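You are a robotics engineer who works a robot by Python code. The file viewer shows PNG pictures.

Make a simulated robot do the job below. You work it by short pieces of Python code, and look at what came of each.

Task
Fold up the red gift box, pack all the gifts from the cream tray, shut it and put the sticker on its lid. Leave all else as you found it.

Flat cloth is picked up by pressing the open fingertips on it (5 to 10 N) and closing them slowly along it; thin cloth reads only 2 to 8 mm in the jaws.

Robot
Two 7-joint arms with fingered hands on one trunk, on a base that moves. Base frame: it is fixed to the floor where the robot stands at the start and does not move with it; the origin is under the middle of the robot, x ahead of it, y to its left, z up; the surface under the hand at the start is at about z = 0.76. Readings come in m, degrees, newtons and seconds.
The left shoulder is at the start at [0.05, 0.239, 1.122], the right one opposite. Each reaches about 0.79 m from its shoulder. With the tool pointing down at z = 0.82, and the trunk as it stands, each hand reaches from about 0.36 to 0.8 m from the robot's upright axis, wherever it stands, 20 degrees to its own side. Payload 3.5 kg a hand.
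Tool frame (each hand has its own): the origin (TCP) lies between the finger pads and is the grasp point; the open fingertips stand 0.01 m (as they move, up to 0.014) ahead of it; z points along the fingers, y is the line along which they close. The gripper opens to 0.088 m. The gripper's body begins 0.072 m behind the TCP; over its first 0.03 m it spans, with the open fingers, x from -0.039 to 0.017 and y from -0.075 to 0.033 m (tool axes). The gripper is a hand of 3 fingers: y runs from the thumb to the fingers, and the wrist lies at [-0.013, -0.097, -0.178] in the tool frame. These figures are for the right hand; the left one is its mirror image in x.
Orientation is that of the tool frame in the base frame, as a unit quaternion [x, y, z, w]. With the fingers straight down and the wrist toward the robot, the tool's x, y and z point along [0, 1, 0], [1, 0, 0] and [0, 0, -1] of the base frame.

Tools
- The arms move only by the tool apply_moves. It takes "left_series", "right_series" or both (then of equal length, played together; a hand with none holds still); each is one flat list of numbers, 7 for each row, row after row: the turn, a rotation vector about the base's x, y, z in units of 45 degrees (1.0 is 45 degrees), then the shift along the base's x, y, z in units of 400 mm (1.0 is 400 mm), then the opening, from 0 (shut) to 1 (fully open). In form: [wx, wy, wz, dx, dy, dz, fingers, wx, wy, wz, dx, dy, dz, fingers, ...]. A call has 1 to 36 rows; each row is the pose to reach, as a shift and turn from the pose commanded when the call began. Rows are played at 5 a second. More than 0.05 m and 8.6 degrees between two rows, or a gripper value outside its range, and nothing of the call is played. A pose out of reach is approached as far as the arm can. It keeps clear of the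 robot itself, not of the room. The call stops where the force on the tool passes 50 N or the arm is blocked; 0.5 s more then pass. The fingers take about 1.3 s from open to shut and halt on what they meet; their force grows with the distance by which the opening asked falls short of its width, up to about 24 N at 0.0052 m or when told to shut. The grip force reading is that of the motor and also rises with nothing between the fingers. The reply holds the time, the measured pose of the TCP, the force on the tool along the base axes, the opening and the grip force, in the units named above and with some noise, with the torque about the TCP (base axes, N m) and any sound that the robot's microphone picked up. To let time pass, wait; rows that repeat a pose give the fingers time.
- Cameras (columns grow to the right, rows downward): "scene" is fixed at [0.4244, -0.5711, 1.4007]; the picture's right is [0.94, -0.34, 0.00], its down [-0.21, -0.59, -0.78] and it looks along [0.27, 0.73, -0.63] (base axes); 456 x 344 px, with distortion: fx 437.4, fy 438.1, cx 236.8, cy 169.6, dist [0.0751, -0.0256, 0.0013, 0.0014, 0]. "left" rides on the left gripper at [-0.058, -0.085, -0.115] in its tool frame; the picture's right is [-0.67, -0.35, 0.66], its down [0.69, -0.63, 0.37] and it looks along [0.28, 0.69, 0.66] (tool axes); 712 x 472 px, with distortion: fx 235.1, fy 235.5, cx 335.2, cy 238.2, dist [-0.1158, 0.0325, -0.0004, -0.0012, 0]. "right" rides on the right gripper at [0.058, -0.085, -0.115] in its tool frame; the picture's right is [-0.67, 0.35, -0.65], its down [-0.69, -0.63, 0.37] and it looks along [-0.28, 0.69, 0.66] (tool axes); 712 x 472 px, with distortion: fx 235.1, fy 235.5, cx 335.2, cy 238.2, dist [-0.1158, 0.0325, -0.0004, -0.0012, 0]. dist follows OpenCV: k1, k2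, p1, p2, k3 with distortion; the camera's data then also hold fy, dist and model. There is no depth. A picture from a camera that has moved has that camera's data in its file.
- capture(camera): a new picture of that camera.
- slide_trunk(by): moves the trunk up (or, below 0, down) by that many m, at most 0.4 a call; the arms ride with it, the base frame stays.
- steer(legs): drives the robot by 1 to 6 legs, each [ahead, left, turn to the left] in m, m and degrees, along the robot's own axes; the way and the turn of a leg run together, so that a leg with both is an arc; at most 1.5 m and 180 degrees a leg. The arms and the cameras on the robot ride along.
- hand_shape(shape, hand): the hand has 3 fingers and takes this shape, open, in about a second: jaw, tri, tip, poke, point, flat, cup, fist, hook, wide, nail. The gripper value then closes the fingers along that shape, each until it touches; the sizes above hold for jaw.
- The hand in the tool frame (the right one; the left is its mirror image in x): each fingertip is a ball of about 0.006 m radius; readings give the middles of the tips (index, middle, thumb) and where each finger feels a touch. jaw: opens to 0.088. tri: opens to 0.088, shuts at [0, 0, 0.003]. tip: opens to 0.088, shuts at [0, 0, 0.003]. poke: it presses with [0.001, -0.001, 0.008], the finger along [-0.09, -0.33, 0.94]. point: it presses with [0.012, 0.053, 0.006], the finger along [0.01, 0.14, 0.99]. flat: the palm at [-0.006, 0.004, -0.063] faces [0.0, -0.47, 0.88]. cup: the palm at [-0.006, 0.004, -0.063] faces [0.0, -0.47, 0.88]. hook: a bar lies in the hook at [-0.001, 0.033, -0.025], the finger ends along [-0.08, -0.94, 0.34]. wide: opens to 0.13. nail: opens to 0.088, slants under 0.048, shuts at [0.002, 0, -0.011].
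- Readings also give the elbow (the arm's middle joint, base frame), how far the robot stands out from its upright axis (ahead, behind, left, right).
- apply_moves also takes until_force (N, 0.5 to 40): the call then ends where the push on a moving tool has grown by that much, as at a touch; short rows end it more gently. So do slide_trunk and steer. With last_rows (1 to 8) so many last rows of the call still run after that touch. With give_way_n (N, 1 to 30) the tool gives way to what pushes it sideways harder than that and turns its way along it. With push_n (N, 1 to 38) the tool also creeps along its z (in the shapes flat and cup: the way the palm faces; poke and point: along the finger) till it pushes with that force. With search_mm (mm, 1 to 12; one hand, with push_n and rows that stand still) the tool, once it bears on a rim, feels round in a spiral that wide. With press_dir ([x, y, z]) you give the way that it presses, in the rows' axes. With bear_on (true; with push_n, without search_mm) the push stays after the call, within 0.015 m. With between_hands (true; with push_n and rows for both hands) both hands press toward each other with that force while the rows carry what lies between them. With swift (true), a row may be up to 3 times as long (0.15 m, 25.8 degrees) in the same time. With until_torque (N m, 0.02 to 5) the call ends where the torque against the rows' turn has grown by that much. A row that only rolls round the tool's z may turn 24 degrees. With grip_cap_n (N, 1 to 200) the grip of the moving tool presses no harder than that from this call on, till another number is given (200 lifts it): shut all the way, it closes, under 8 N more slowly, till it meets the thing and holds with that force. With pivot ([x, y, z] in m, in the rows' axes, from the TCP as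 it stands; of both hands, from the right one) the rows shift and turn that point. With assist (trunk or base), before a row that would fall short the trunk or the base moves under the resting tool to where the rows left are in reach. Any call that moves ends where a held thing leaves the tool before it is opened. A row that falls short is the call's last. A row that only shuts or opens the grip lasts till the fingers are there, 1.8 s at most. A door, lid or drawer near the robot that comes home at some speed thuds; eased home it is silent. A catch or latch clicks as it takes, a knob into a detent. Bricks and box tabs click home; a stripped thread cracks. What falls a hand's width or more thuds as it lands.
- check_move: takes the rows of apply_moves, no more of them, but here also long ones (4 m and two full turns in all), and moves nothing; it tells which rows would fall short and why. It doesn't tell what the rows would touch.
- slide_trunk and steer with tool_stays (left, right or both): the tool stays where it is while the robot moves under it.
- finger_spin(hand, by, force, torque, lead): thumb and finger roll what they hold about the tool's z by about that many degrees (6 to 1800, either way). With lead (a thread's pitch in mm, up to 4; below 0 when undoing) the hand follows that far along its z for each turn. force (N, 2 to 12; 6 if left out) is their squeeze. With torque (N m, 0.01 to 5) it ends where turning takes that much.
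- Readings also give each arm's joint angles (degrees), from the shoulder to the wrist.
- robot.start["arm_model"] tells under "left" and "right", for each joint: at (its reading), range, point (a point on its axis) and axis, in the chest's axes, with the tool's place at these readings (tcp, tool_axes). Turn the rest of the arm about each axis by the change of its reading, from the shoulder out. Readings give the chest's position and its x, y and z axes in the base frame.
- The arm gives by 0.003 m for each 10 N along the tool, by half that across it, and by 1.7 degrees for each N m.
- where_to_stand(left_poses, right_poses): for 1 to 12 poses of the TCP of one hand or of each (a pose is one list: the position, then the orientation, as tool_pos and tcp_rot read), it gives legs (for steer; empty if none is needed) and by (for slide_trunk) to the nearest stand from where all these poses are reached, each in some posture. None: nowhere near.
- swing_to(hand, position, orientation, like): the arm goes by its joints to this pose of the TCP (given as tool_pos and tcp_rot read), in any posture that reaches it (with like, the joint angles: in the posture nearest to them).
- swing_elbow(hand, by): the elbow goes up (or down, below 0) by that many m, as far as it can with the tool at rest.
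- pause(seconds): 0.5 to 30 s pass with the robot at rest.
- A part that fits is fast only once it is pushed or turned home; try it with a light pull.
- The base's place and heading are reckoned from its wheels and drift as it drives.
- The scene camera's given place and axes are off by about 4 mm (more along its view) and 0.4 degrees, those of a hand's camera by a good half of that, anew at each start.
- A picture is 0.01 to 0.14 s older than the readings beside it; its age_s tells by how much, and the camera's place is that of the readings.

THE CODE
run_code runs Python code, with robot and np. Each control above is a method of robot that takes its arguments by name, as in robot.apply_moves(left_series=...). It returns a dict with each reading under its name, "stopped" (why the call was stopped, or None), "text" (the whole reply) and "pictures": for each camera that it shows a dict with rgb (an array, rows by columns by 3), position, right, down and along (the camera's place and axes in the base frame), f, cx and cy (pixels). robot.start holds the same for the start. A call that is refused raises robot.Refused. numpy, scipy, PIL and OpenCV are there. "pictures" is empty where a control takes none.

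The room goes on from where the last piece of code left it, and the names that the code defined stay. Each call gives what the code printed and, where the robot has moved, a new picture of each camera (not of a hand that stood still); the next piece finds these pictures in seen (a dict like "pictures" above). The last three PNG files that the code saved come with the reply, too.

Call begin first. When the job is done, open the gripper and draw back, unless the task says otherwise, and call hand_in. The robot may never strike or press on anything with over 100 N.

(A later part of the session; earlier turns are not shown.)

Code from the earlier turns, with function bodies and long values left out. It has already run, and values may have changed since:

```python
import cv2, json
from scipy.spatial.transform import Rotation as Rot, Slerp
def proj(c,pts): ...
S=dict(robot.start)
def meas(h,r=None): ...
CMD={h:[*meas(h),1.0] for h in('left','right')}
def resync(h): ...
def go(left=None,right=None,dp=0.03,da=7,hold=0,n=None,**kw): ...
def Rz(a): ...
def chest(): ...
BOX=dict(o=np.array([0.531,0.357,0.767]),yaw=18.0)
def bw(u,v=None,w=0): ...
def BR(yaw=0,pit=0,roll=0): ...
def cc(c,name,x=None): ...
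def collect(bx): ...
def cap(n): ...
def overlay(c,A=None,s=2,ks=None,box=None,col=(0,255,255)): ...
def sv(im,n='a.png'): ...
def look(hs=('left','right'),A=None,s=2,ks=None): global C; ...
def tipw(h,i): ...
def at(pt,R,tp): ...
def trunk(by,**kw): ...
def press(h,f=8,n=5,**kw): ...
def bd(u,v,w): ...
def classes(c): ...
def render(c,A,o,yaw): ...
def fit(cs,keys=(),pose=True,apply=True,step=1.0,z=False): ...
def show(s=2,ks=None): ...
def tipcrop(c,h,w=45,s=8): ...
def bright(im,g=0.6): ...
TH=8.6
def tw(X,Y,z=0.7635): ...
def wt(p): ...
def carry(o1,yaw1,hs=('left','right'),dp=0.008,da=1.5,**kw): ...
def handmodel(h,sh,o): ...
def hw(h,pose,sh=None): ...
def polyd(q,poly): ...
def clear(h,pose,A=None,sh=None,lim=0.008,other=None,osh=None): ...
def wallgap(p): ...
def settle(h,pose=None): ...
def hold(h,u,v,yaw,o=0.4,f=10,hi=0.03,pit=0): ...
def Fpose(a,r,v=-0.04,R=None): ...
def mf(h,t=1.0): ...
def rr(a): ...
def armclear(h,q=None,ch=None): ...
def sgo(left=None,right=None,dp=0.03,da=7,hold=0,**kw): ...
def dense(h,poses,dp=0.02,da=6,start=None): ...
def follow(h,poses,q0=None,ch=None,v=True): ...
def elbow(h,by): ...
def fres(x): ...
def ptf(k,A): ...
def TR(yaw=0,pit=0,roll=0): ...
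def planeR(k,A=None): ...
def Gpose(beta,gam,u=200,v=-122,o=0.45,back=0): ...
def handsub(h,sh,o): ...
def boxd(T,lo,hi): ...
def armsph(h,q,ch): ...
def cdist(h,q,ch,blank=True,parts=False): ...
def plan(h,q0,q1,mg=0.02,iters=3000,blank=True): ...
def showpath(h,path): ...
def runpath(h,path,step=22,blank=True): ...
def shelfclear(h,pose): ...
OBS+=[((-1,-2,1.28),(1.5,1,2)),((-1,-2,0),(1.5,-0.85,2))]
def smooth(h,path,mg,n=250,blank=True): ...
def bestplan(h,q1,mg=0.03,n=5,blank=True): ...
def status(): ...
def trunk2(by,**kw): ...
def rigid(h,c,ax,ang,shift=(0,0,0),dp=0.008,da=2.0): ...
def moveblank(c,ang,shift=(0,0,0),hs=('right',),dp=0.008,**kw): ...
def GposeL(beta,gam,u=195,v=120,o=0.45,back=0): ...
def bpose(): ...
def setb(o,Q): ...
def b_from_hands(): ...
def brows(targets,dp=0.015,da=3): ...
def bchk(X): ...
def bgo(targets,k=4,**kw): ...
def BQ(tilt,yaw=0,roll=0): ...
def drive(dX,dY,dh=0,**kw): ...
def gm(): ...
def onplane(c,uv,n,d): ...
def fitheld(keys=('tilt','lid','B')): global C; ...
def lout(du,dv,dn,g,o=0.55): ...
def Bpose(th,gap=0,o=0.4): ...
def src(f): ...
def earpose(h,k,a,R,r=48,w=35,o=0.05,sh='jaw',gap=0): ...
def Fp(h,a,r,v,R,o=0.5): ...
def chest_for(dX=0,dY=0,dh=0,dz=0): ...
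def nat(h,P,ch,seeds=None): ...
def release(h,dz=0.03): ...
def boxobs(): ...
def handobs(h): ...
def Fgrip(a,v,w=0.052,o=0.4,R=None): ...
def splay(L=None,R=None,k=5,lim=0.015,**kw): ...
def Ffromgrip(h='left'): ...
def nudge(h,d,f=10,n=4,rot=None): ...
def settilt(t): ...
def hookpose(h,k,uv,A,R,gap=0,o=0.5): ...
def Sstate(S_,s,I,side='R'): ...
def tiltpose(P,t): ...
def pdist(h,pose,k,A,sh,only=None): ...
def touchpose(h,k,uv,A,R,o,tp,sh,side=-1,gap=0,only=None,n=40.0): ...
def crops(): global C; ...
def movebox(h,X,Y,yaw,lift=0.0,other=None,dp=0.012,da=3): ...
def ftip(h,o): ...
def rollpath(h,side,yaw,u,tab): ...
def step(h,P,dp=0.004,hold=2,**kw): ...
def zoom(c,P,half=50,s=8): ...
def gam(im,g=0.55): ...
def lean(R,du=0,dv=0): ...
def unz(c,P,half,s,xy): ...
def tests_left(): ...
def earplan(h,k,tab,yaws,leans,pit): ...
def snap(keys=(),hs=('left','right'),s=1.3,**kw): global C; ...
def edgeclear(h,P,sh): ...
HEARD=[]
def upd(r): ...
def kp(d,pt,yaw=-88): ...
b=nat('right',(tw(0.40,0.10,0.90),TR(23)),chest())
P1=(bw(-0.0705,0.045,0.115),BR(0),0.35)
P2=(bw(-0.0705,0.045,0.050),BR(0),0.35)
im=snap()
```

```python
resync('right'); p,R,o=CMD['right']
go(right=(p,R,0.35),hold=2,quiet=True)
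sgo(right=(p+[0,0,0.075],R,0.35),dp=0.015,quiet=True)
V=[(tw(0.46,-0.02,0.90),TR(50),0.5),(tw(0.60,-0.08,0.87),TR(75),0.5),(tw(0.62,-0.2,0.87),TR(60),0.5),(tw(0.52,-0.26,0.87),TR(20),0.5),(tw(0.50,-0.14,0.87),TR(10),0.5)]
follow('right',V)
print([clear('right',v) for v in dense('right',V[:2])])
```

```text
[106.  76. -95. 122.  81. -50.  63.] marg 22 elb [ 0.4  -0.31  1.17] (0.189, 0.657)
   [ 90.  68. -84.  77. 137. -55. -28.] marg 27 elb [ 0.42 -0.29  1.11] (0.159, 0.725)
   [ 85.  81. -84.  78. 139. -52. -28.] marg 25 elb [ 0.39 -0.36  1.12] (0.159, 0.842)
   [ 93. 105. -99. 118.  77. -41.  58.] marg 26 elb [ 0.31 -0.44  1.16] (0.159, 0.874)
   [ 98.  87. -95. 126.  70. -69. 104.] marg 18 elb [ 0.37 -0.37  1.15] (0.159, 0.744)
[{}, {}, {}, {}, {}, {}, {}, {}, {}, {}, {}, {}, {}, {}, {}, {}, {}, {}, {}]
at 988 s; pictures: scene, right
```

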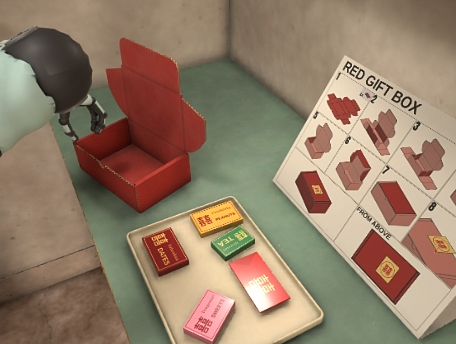

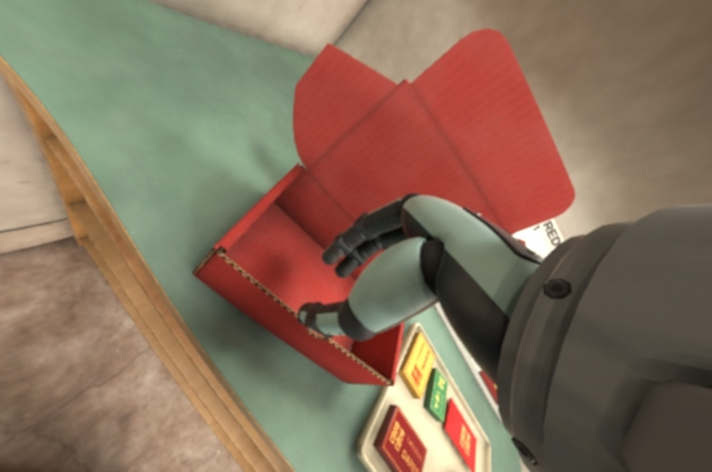

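```python
GV=[]
for i,v in enumerate(V):
    sgo(right=v,quiet=True)
    if i==0: elbow('right',-0.10)
    settle('right'); r=robot.pause(seconds=0.5); upd(r); GV.append(cap('right'))
status()
ims=[np.ascontiguousarray(c['rgb']) for c in GV]
sv(np.vstack([np.hstack(ims[:2]),np.hstack(ims[2:4]),np.hstack([ims[4],ims[4]*0])]),'views.png')
```

```text
t=992.2 stop=None
 r p=[0.456, 0.0485, 0.9021] F=[-0.1, -1.1, -1.2] M=[0.0, -0.02, -0.01] op=0.0428 gf=0.1 elb=[0.4014, -0.3328, 1.0707]
  stops so far: 2
[74.2, 71.4, -55.9, 122.9, 85.5, -72.8, 60.8] (0.191, 0.66)
left [0.305 0.329 0.92 ] [ 34.  65.  -3. 120. 117. -85.   5.] {'unit': 0.156, 'wall': 0.045, 'floor': 0.892, 'base': 0.648, 'torso': 0.276, 'blank': 0.125}
right [ 0.5   -0.141  0.871] [ 62.  83. -51. 126.  77. -86.  98.] {'unit': 0.061, 'wall': 0.697, 'floor': 0.861, 'base': 0.618, 'torso': 0.277, 'blank': 0.095}
at 1009 s; pictures: scene, right, views.png
```

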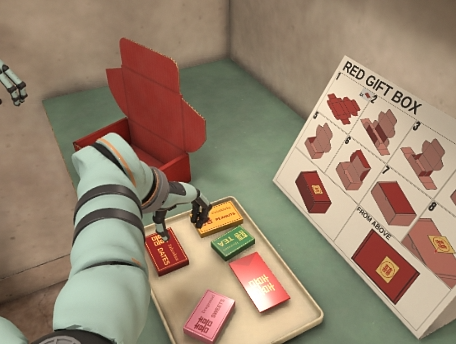

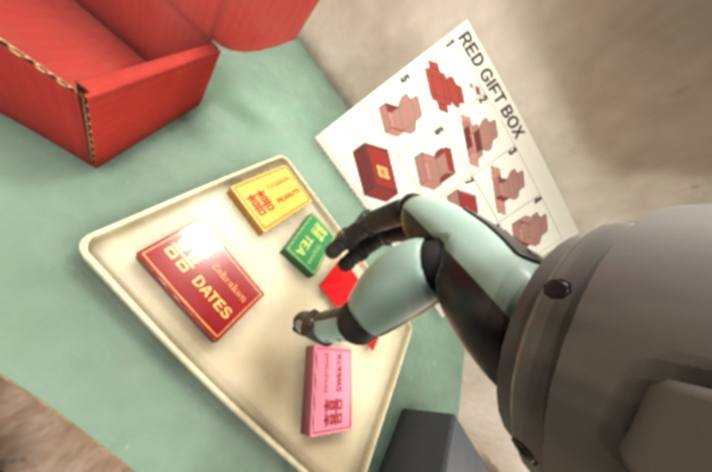

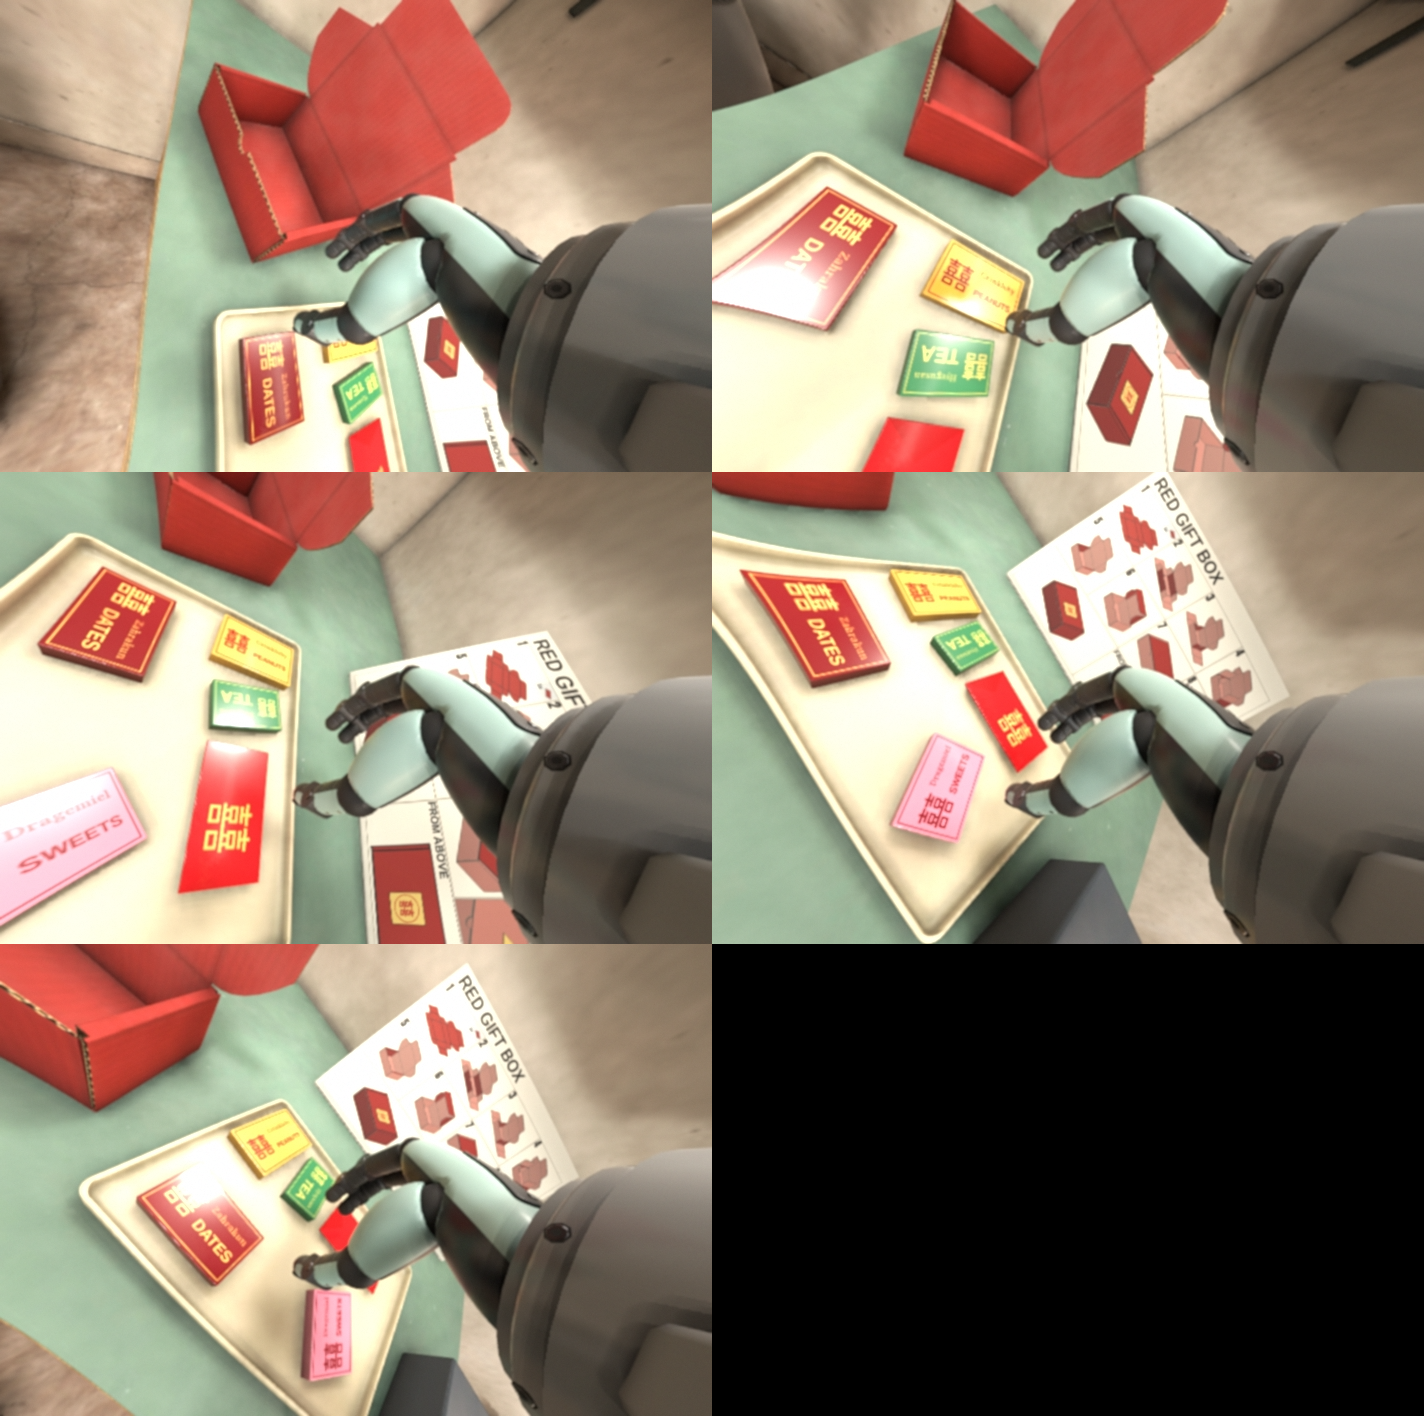

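```python
def tortho(c,z,X0,X1,Y0,Y1,res=0.0005):
    xs=np.arange(X1,X0,-res); ys=np.arange(Y1,Y0,-res); X,Y=np.meshgrid(xs,ys,indexing='ij')
    P=Rz(TH).apply(np.stack([X,Y,np.full_like(X,z)],-1).reshape(-1,3)).reshape(X.shape+(3,))
    uv=proj(c,P).astype(np.float32)
    return cv2.remap(np.ascontiguousarray(c['rgb']),uv[...,0],uv[...,1],cv2.INTER_CUBIC)
G0={'PEANUTS':(0.605,-0.046,[1,2,3,4]),'TEA':(0.60,-0.12,[0,1,2,3]),'ENV':(0.60,-0.22,[2,3]),'DATES':(0.479,-0.077,[0,2,3,4]),'SWEETS':(0.494,-0.245,[3,4])}
for k,(X,Y,vs) in G0.items():
    sc=[]
    zs=np.arange(0.755,0.80,0.001)
    for z in zs:
        I=[]
        for i in vs:
            g=tortho(GV[i],z,X-0.022,X+0.022,Y-0.022,Y+0.022)[...,1].astype(float); g=g-cv2.GaussianBlur(g,(0,0),8); I.append(g.ravel()/np.linalg.norm(g))
        I=np.array(I); sc.append(((I@I.T).sum()-len(vs))/len(vs)/(len(vs)-1))
    print(k,zs[np.argmax(sc)].round(3),round(max(sc),2))
sv(np.vstack([np.hstack([tortho(GV[i],0.78,0.40,0.70,-0.36,0.02) for i in pr]) for pr in([1,2],[3,4])]),'to.png')
```

```text
PEANUTS 0.78 0.85
TEA 0.781 0.39
ENV 0.778 0.86
DATES 0.781 0.83
SWEETS 0.785 0.82
at 1009 s; pictures: to.png
```

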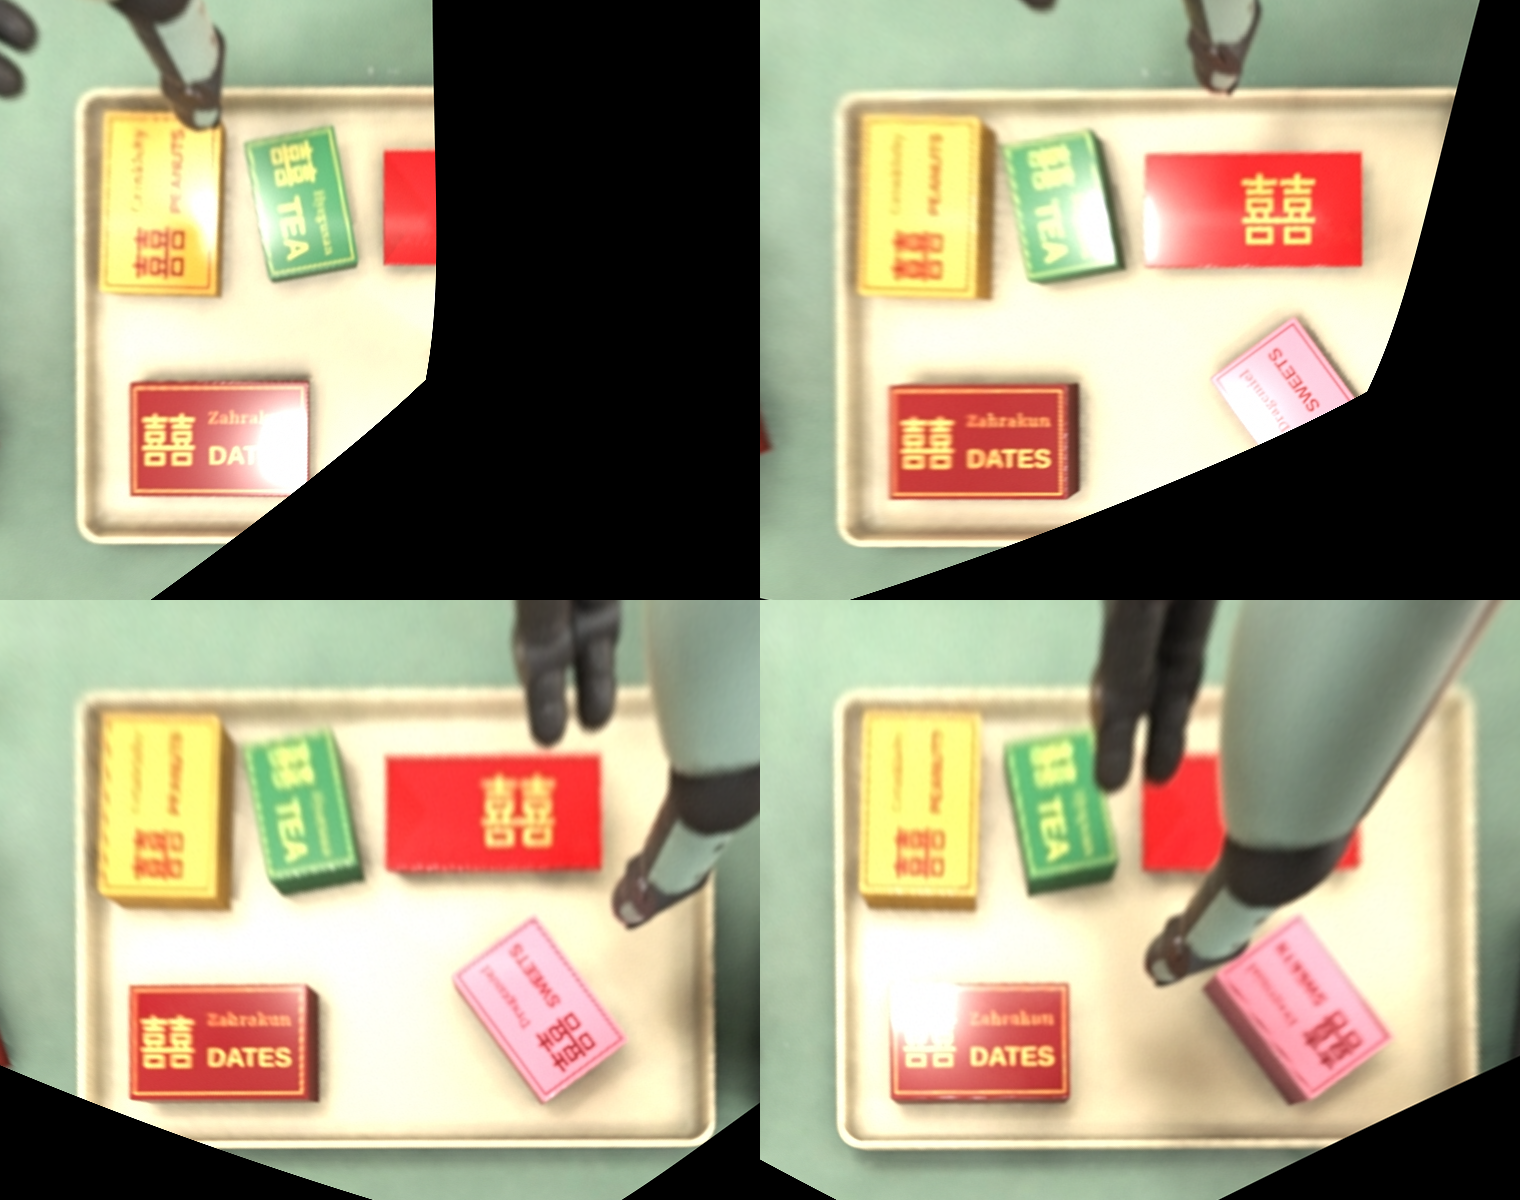

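```python
cs=cap('scene')
Pe=tw(0.595,-0.2268,0.775)
sv(np.hstack([zoom(GV[3],Pe,60,6),zoom(GV[2],tw(0.58,-0.24,0.775),90,4),zoom(cs,Pe,45,8)]),'z.png')
for z in (0.770,0.774,0.778):
    pass
sv(np.vstack([np.hstack([tortho(GV[i],z,0.55,0.64,-0.30,-0.16,0.0003) for i in (1,2,3,4)]) for z in (0.770,0.775)]),'z2.png')
print([wt(c['position']).round(3) for c in GV])
```

```text
[array([ 0.36 , -0.046,  1.013]), array([ 0.521, -0.145,  0.985]), array([ 0.526, -0.241,  0.985]), array([ 0.423, -0.232,  0.985]), array([ 0.407, -0.098,  0.987])]
at 1009 s; pictures: z2.png
```

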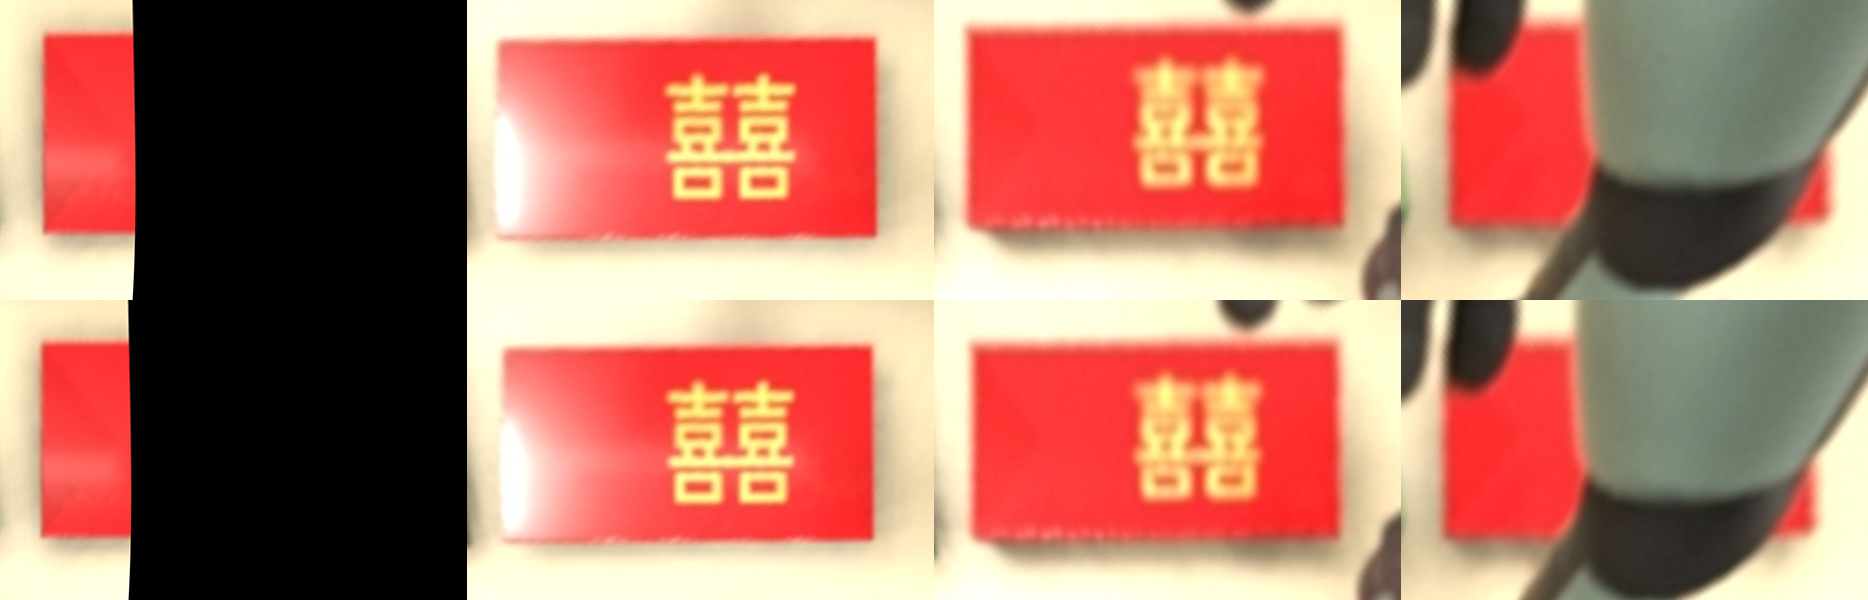

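```python
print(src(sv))
r=robot.capture(camera='left'); cl=cc(r['pictures']['left'],'left')
sv(np.hstack([zoom(GV[3],Pe,60,6),zoom(cl,Pe,30,12),zoom(cs,Pe,45,8)]),'za.png')
Vl=(tw(0.475,-0.20,0.835),TR(-5,-25),0.5)
print(clear('right',Vl)); follow('right',[(tw(0.49,-0.2,0.87),TR(0,-15),0.5),Vl]); print(wt(Vl[0]+Vl[1].apply([0.058,-0.085,-0.115])))
```

```text
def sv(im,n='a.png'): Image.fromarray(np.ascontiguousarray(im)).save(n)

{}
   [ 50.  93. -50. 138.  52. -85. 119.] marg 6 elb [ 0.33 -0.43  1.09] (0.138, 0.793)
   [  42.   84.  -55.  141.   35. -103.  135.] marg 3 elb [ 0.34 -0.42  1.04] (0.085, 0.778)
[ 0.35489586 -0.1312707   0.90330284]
at 1009 s; pictures: none, as the robot has not moved
```

```python
sv(np.hstack([zoom(GV[3],Pe,60,5),zoom(cl,Pe,30,10),zoom(cs,Pe,50,6)]),'za.png')
```

```text
at 1009 s; pictures: za.png
```

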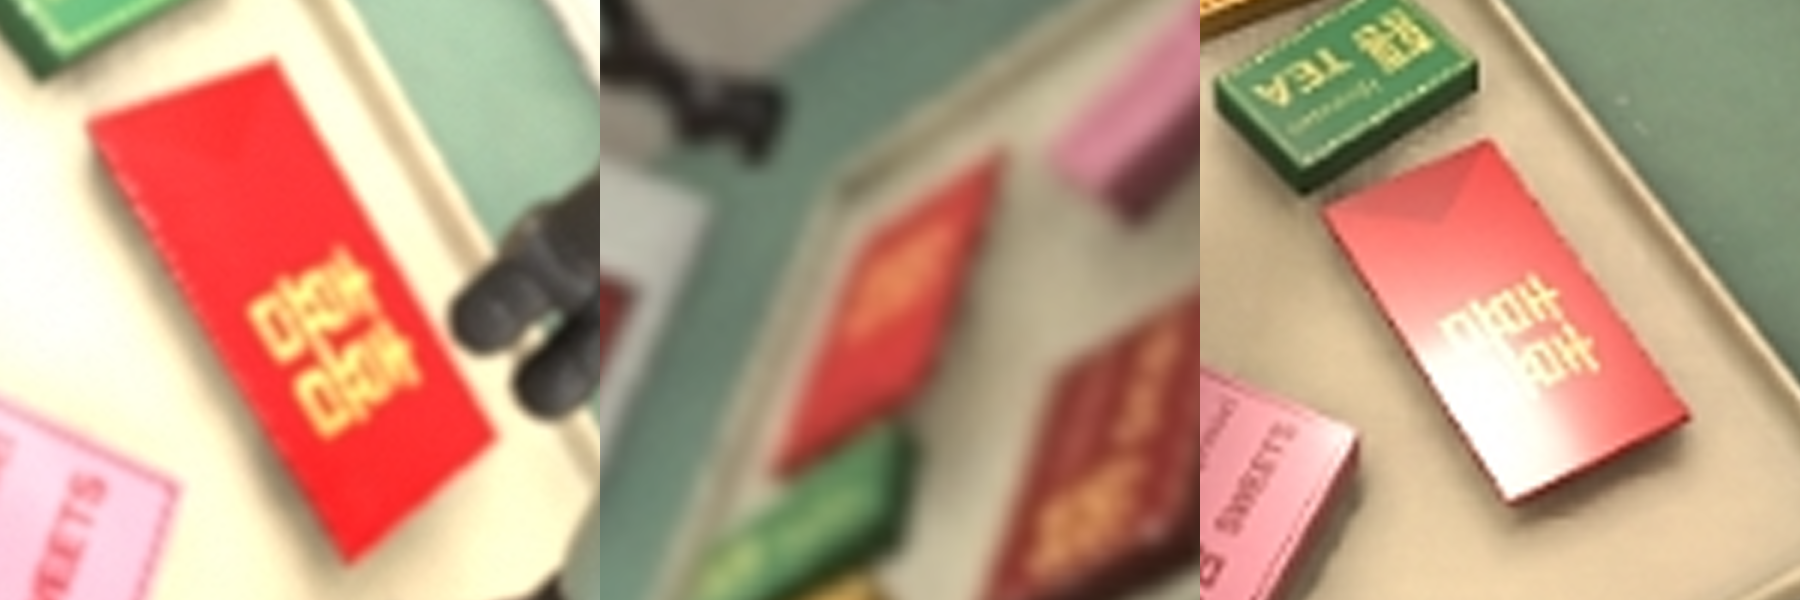

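```python
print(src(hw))
for o in (0.5,0.6,0.66,0.74):
    nm,W,r=hw('right',(np.zeros(3),Rot.identity(),o))
    print(o,[(z,round(1000*max([ (w[1]+np.sqrt(max(0,rr**2-(w[2]+z/1000)**2))) for w,rr in zip(W,r) if abs(w[2]+z/1000)<rr]+[0])),round(1000*min([ (w[1]-np.sqrt(max(0,rr**2-(w[2]+z/1000)**2))) for w,rr in zip(W,r) if abs(w[2]+z/1000)<rr]+[0]))) for z in (-3,10,20,30,40,50,60,70,80)])
C={'a':GV[0],'b':GV[1],'c':GV[2]}; fit(list(C.values()),())
for v in (0.045,0.04,0.035,-0.045,-0.05):
    print(v,clear('right',(bw(0.008,v,0.011),BR(90),0.72),lim=0.01))
```

```text
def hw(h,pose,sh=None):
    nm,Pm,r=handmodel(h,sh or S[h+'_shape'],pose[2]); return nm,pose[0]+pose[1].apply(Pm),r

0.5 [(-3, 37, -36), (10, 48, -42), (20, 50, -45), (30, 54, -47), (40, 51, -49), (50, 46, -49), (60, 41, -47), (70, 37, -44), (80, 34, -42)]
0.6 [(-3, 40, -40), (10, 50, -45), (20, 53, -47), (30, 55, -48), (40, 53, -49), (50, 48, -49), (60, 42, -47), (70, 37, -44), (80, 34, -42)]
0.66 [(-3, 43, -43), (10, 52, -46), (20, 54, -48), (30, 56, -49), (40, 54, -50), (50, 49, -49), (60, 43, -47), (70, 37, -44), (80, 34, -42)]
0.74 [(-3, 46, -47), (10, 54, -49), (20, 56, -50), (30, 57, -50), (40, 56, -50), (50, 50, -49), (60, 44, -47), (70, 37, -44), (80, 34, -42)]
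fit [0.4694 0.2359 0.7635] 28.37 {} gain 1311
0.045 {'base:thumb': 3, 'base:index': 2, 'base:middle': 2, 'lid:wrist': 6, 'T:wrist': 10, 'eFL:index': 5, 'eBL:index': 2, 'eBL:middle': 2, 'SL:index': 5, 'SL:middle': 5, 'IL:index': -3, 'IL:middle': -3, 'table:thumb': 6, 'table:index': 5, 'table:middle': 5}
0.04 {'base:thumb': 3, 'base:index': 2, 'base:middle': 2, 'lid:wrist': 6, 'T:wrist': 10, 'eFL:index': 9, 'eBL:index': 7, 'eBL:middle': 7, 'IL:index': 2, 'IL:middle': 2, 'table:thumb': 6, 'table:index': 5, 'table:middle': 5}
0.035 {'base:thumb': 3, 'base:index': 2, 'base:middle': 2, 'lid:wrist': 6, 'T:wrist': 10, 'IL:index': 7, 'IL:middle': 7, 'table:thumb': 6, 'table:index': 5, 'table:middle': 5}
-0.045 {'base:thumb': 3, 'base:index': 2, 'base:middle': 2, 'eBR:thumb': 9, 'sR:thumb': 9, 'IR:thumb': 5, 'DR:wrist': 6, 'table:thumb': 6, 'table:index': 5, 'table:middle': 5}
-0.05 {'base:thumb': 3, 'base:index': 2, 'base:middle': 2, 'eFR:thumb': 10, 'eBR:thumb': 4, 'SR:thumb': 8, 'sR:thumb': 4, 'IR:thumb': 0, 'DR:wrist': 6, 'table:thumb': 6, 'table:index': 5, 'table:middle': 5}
at 1009 s; pictures: none, as the robot has not moved
```

```python
GF={'DATES':dict(X=0.4795,Y=-0.0895,a=90,L=0.089,W=0.0575,z=0.781),
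'TEA':dict(X=0.598,Y=-0.1305,a=10.3,L=0.070,W=0.045,z=0.781),
'PEANUTS':dict(X=0.597,Y=-0.060,a=0,L=0.092,W=0.059,z=0.781),
'ENV':dict(X=0.595,Y=-0.2268,a=90,L=0.1085,W=0.0565,z=0.778),
'SWEETS':dict(X=0.494,Y=-0.2495,a=37.3,L=0.075,W=0.050,z=0.785)}
def gcorn(g,z=None):
    return tw(g['X'],g['Y'],z or g['z'])+Rz(TH+g['a']).apply([[sx*g['L']/2,sy*g['W']/2,0] for sx,sy in((1,1),(1,-1),(-1,-1),(-1,1))])
def gview(c,g,half=0.07,res=0.0002,h='right'):
    X0,X1,Y0,Y1=g['X']-half,g['X']+half,g['Y']-half,g['Y']+half
    im=tortho(c,g['z'],X0,X1,Y0,Y1,res); f=lambda P:(int(round((Y1-wt(P)[1])/res)),int(round((X1-wt(P)[0])/res)))
    cv2.polylines(im,[np.array([f(p) for p in gcorn(g)])],True,(0,255,255),1)
    for i in range(3): cv2.circle(im,f(tipw(h,i)),int(0.006/res),(0,0,255),1)
    return im
g=GF['DATES']
sgo(right=(tw(g['X']+0.001,g['Y'],0.815),TR(0),0.74),quiet=True); settle('right'); upd(robot.pause(seconds=0.5))
c=cap('right'); sv(gview(c,g),'g.png'); status(); print(S['right_opening'])
```

```text
left [0.305 0.329 0.92 ] [ 34.  65.  -3. 120. 117. -85.   5.] {'unit': 0.157, 'wall': 0.045, 'floor': 0.892, 'base': 0.647, 'torso': 0.276, 'blank': 0.125}
right [ 0.48  -0.091  0.815] [  63.   67.  -59.  125.   70. -104.  122.] {'unit': 0.006, 'wall': 0.631, 'floor': 0.806, 'base': 0.558, 'torso': 0.243, 'blank': 0.037}
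0.0654
at 1012 s; pictures: scene, right, g.png
```

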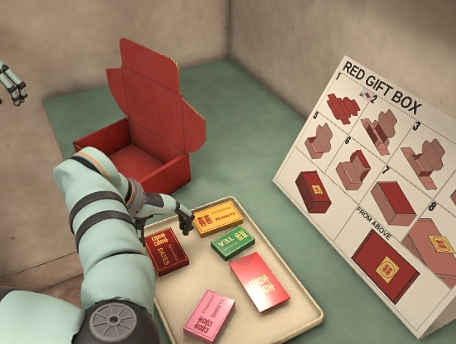

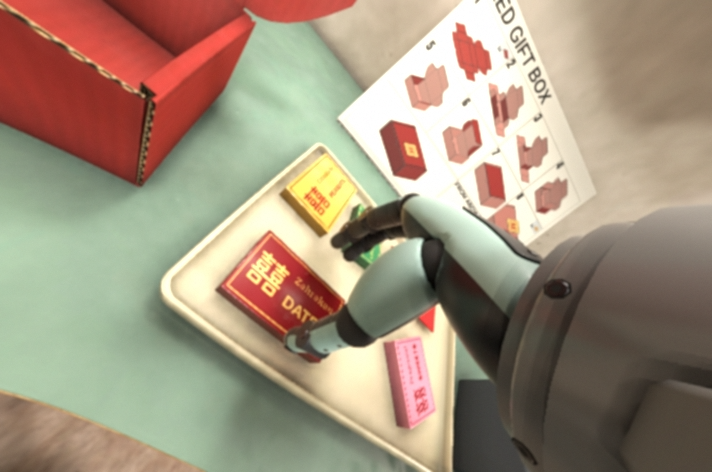

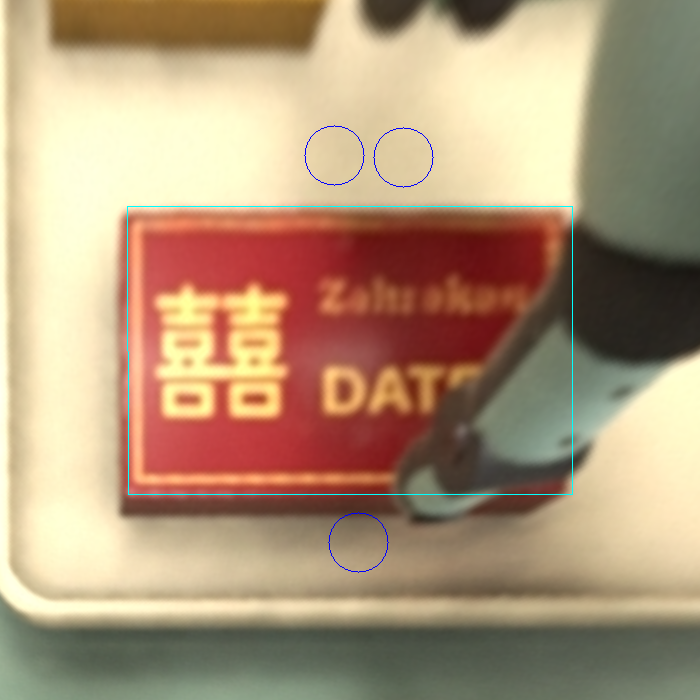

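```python
def grab(g,z=0.776,cap_=12,dX=0,dY=0):
    P=(tw(g['X']+dX,g['Y']+dY,z),CMD['right'][1],CMD['right'][2])
    r=go(right=P,dp=0.006,until_force=5,hold=1)
    if r['stopped']: return r
    r=go(right=(None,None,0.0),hold=4,grip_cap_n=cap_); return r
g['X']=0.479; g['Y']=-0.0885
r=grab(g,dX=0.0005)
if not r['stopped']:
    resync('right'); GZ=CMD['right'][0][2]
    go(right=(CMD['right'][0]+[0,0,0.04],None,0.0),dp=0.012); print(mf('right'))
```

```text
t=1013.8 stop=None
 r p=[0.4877, -0.0164, 0.7755] F=[0.0, 0.0, 0.5] M=[0.03, -0.04, 0.04] op=0.0654 gf=0.0 elb=[0.3897, -0.3324, 0.9923]
  right_touch: [-, [-0.0071, 0.0385, 0.0096], -] | right joints allow a turn about the tool's z of: [30.0, -310.0] | stops so far: 2
t=1015.7 stop=None
 r p=[0.4872, -0.0165, 0.7757] F=[0.3, -0.4, 0.8] M=[-0.02, -0.01, -0.02] op=0.0516 gf=11.4 elb=[0.3897, -0.3324, 0.9923]
  right_touch: [[0.0047, 0.0281, 0.0031], [-0.0095, 0.028, 0.0029], [-0.0003, -0.0307, 0.002]] | right joints allow a turn about the tool's z of: [30.0, -310.0] | stops so far: 2
t=1017.5 stop=stopped in row 4 (right hand): the held thing left the tool; the commanded pose is now the measured one
 r p=[0.4874, -0.0187, 0.8152] F=[0.2, 0.7, 0.2] M=[0.01, -0.01, 0.03] op=0.0204 gf=0.0 elb=[0.3927, -0.3368, 1.0174]
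  right joints allow a turn about the tool's z of: [30.0, -320.0] | stops so far: 2 | stopped in row 4 (right hand): the held thing left the tool; the commanded pose is now the measured one
[-0.58  0.2   0.4 ]
at 1019 s; pictures: scene, right
```

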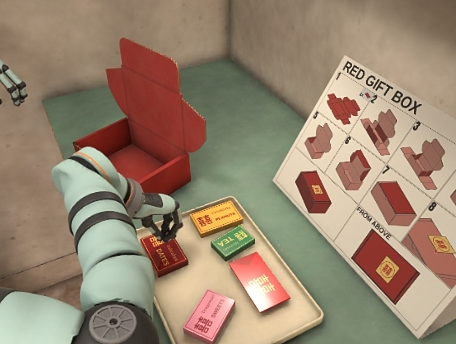

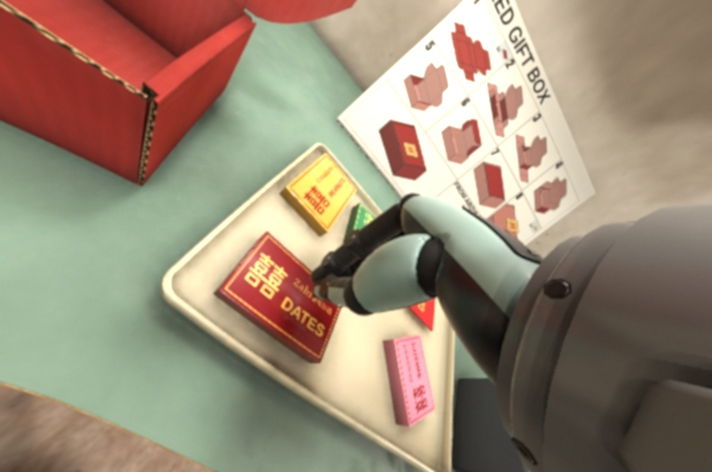

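```python
print(HEARD[-3:])
go(right=(tw(g['X'],g['Y'],0.815),TR(0),0.74),hold=4,quiet=True); settle('right'); upd(robot.pause(seconds=0.5))
c=cap('right'); sv(gview(c,g),'g.png'); print(mf('right',2))
```

```text
[(961.5, 'heard: click, click'), (962.4, 'heard: click, click, click, click'), (963.8, 'heard: click, click')]
[ 0.17  1.16 -0.5 ]
at 1023 s; pictures: scene, right, g.png
```

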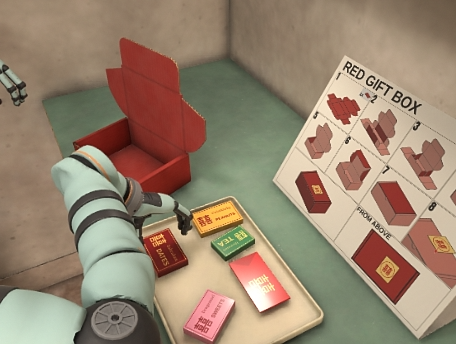

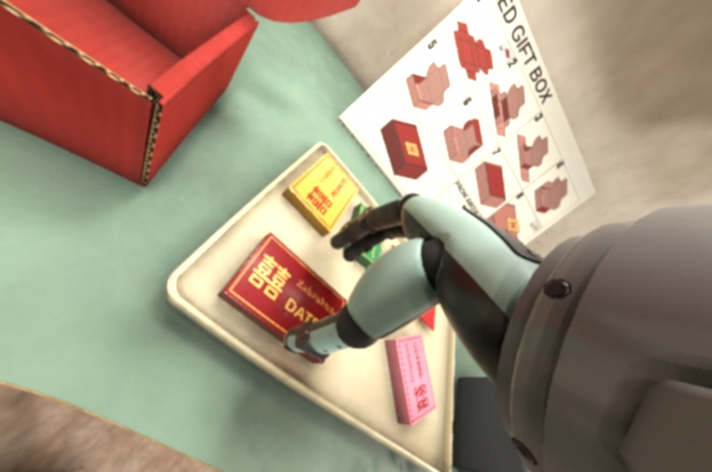

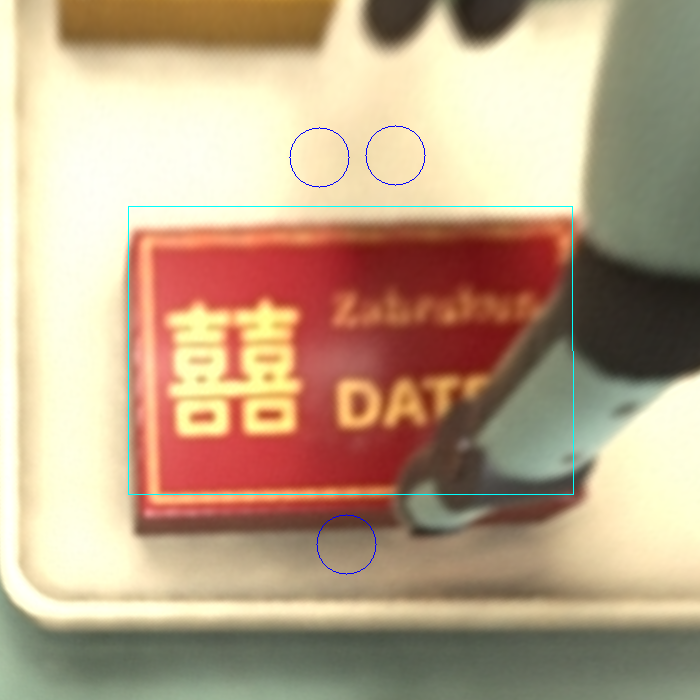

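```python
g.update(X=0.4757,Y=-0.0905,a=91.7)
go(right=(tw(g['X']+0.001,g['Y']+0.001,0.80),TR(1.7),0.74),quiet=True); settle('right')
r=grab(g,z=0.7765,dX=0.001,dY=0.001)
def tl(): print(round(meas('right')[0][2],4),S['right_opening'],S['right_finger_force'],S.get('right_touch'),S['right_wrist_force'],[l for l in r['text'].split('\n') if 'right_' in l and ('tips' in l or 'touch' in l)])
tl()
p0=CMD['right'][0].copy()
for dz in (0.003,0.006,0.010):
    r=go(right=(p0+[0,0,dz],None,0.0),hold=2,quiet=True); tl()
    if r['stopped']: break
```

```text
t=1026.7 stop=None
 r p=[0.4845, -0.0192, 0.7775] F=[1.4, 0.8, 1.0] M=[0.01, 0.0, 0.0] op=0.0642 gf=0.0 elb=[0.3846, -0.3361, 0.9945]
  right_touch: [-, -, [0.0036, -0.045, 0.003]] | right joints allow a turn about the tool's z of: [30.0, -310.0] | stops so far: 2
t=1028.4 stop=None
 r p=[0.484, -0.0192, 0.7773] F=[0.6, -0.2, 0.2] M=[0.01, -0.03, 0.05] op=0.0519 gf=12.4 elb=[0.3881, -0.3377, 0.9947]
  right_touch: [[0.0044, 0.0276, 0.0037], [-0.0094, 0.028, 0.0027], [0.0001, -0.0296, 0.0022]] | right joints allow a turn about the tool's z of: [30.0, -310.0] | stops so far: 2
0.7773 0.0519 12.4 [[0.0044, 0.0276, 0.0037], [-0.0094, 0.028, 0.0027], [0.0001, -0.0296, 0.0022]] [0.6, -0.2, 0.2] ['right_fingertips: [[0.0048, 0.0326, 0.0041], [-0.0086, 0.032, 0.0035], [-0.0005, -0.0334, 0.0019]]', 'right_touch: [[0.0044, 0.0276, 0.0037], [-0.0094, 0.028, 0.0027], [0.0001, -0.0296, 0.0022]]']
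0.7806 0.0519 12.1 [[0.0046, 0.0277, 0.003], [-0.0083, 0.0274, 0.0032], [-0.0006, -0.0297, 0.0021]] [0.0, -0.3, 0.2] ['right_fingertips: [[0.0048, 0.0326, 0.0041], [-0.0086, 0.032, 0.0035], [-0.0005, -0.0334, 0.0019]]', 'right_touch: [[0.0046, 0.0277, 0.003], [-0.0083, 0.0274, 0.0032], [-0.0006, -0.0297, 0.0021]]']
0.7831 0.0519 12.2 [[0.0052, 0.0278, 0.0031], [-0.0083, 0.0285, 0.0029], [-0.0002, -0.0295, 0.0017]] [-0.4, -0.8, -1.1] ['right_fingertips: [[0.0048, 0.0326, 0.0041], [-0.0086, 0.032, 0.0035], [-0.0005, -0.0334, 0.0019]]', 'right_touch: [[0.0052, 0.0278, 0.0031], [-0.0083, 0.0285, 0.0029], [-0.0002, -0.0295, 0.0017]]']
0.7878 0.0519 11.9 [[0.0053, 0.028, 0.0026], [-0.0084, 0.0285, 0.0028], [0.0003, -0.0299, 0.0019]] [0.4, -0.8, -0.7] ['right_fingertips: [[0.0048, 0.0326, 0.0041], [-0.0086, 0.032, 0.0035], [-0.0005, -0.0334, 0.0019]]', 'right_touch: [[0.0053, 0.028, 0.0026], [-0.0084, 0.0285, 0.0028], [0.0003, -0.0299, 0.0019]]']
at 1031 s; pictures: scene, right
```

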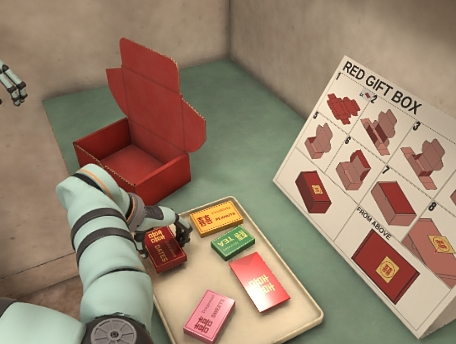

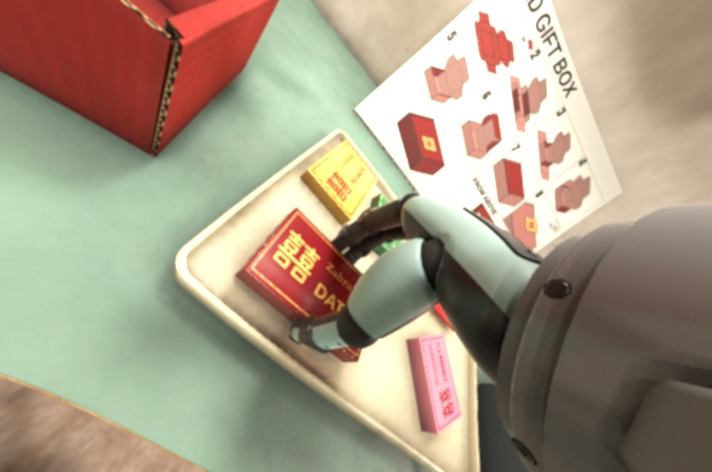

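```python
c0=cap('right'); r=robot.pause(seconds=4); upd(r); tl(); c1=cap('right')
crop=lambda c:cv2.resize(np.ascontiguousarray(c['rgb'][190:380,220:410]),None,fx=3.3,fy=3.3,interpolation=cv2.INTER_CUBIC)
r=go(right=(p0+[0,0,0.018],None,0.0),dp=0.004,hold=2,quiet=True); tl(); c2=cap('right')
sv(np.hstack([crop(c0),crop(c1),crop(c2)]),'g.png')
```

```text
0.7877 0.0519 11.5 [[0.0052, 0.0281, 0.0022], [-0.0085, 0.0277, 0.003], [-0.0009, -0.0302, 0.0024]] [0.5, 0.2, -1.1] ['right_fingertips: [[0.0048, 0.0326, 0.0041], [-0.0086, 0.032, 0.0035], [-0.0005, -0.0334, 0.0019]]', 'right_touch: [[0.0052, 0.0281, 0.0022], [-0.0085, 0.0277, 0.003], [-0.0009, -0.0302, 0.0024]]']
0.7955 0.0518 12.4 [[0.0048, 0.0281, 0.0034], [-0.0089, 0.0271, 0.0034], [-0.0003, -0.0305, 0.002]] [-1.1, -0.2, 0.0] ['right_fingertips: [[0.0048, 0.0326, 0.0041], [-0.0086, 0.032, 0.0035], [-0.0005, -0.0334, 0.0019]]', 'right_touch: [[0.0048, 0.0281, 0.0034], [-0.0089, 0.0271, 0.0034], [-0.0003, -0.0305, 0.002]]']
at 1036 s; pictures: scene, right, g.png
```

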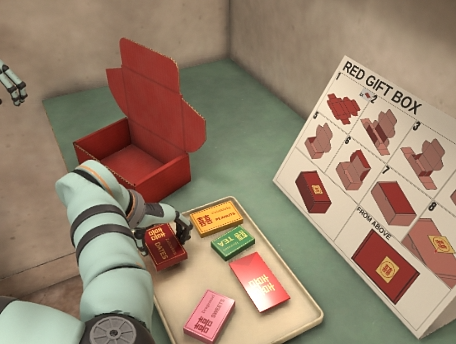

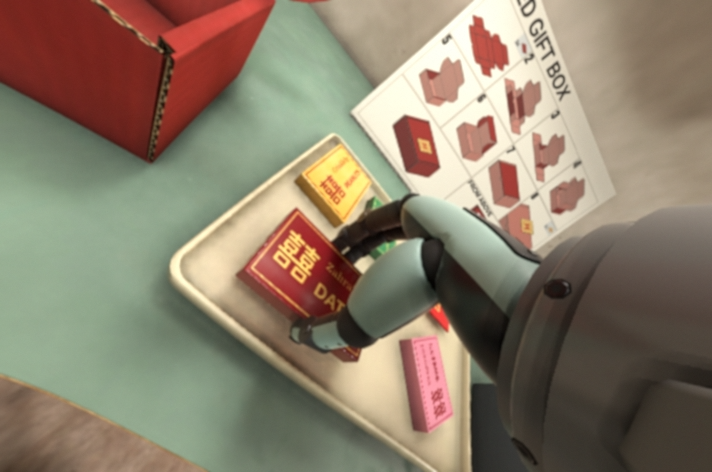

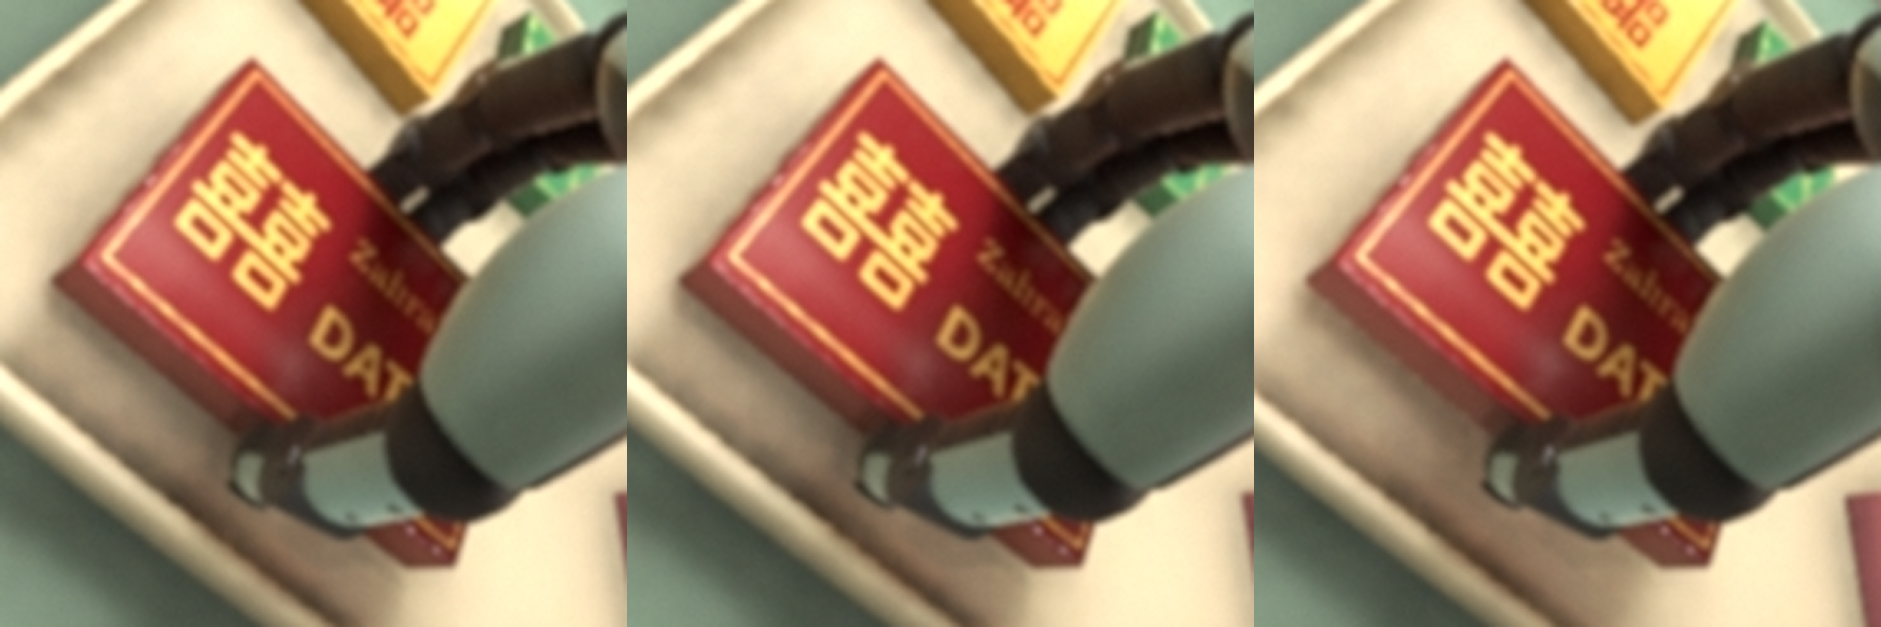

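```python
def carry(poses,dp=0.010,da=4,k=6,**kw):
    X=dense('right',poses,dp=dp,da=da); return splay(R=X,k=12,quiet=True,**kw)
r=go(right=(None,None,0.0),hold=2,grip_cap_n=18,quiet=True); tl()
r=carry([(p0+[0,0,0.05],None,0.0)],dp=0.006); tl()
def route(u,v,w=0.098):
    p=CMD['right'][0]
    return [(np.r_[p[:2],BOX['o'][2]+w],None,None),(bw(u-0.012,-0.19,w),BR(90),None),(bw(u-0.008,v,w),BR(90),None),(bw(u,v,w),BR(90),None)]
RT=route(0.002,0.038); follow('right',RT)
print([c_ for c_ in [clear('right',(P[0],P[1],0.6),other=CMD['left']) for P in dense('right',RT)] if c_])
```

```text
0.7954 0.0505 18.3 [[0.005, 0.0283, 0.0036], [-0.0101, 0.0282, 0.003], [0.0, -0.0305, 0.0021]] [-0.8, 0.7, 0.0] ['right_fingertips: [[0.0043, 0.0313, 0.0033], [-0.0104, 0.0315, 0.0033], [-0.0005, -0.0324, 0.0019]]', 'right_touch: [[0.005, 0.0283, 0.0036], [-0.0101, 0.0282, 0.003], [0.0, -0.0305, 0.0021]]']
0.8283 0.0504 18.3 [[0.0051, 0.0279, 0.0027], [-0.0099, 0.0276, 0.0032], [-0.0006, -0.0303, 0.002]] [0.1, -0.8, -0.3] ['right_fingertips: [[0.0043, 0.0313, 0.0033], [-0.0104, 0.0315, 0.0033], [-0.0005, -0.0324, 0.0019]]', 'right_touch: [[0.0051, 0.0279, 0.0027], [-0.0099, 0.0276, 0.0032], [-0.0006, -0.0303, 0.002]]']
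   [  68.   69.  -55.  127.   80. -108.  122.] marg 17 elb [ 0.4  -0.33  1.04] (0.15, 0.684)
   [ 75.  49. -46.  68. 134. -96. -35.] marg 30 elb [ 0.42 -0.23  1.01] (0.148, 0.655)
   [ 88.  22. -53.  56. 119. -84. -25.] marg 45 elb [ 0.39 -0.08  1.02] (0.154, 0.439)
   [ 88.  20. -53.  52. 120. -85. -27.] marg 43 elb [ 0.39 -0.07  1.02] (0.157, 0.436)
[]
at 1038 s; pictures: scene, right
```

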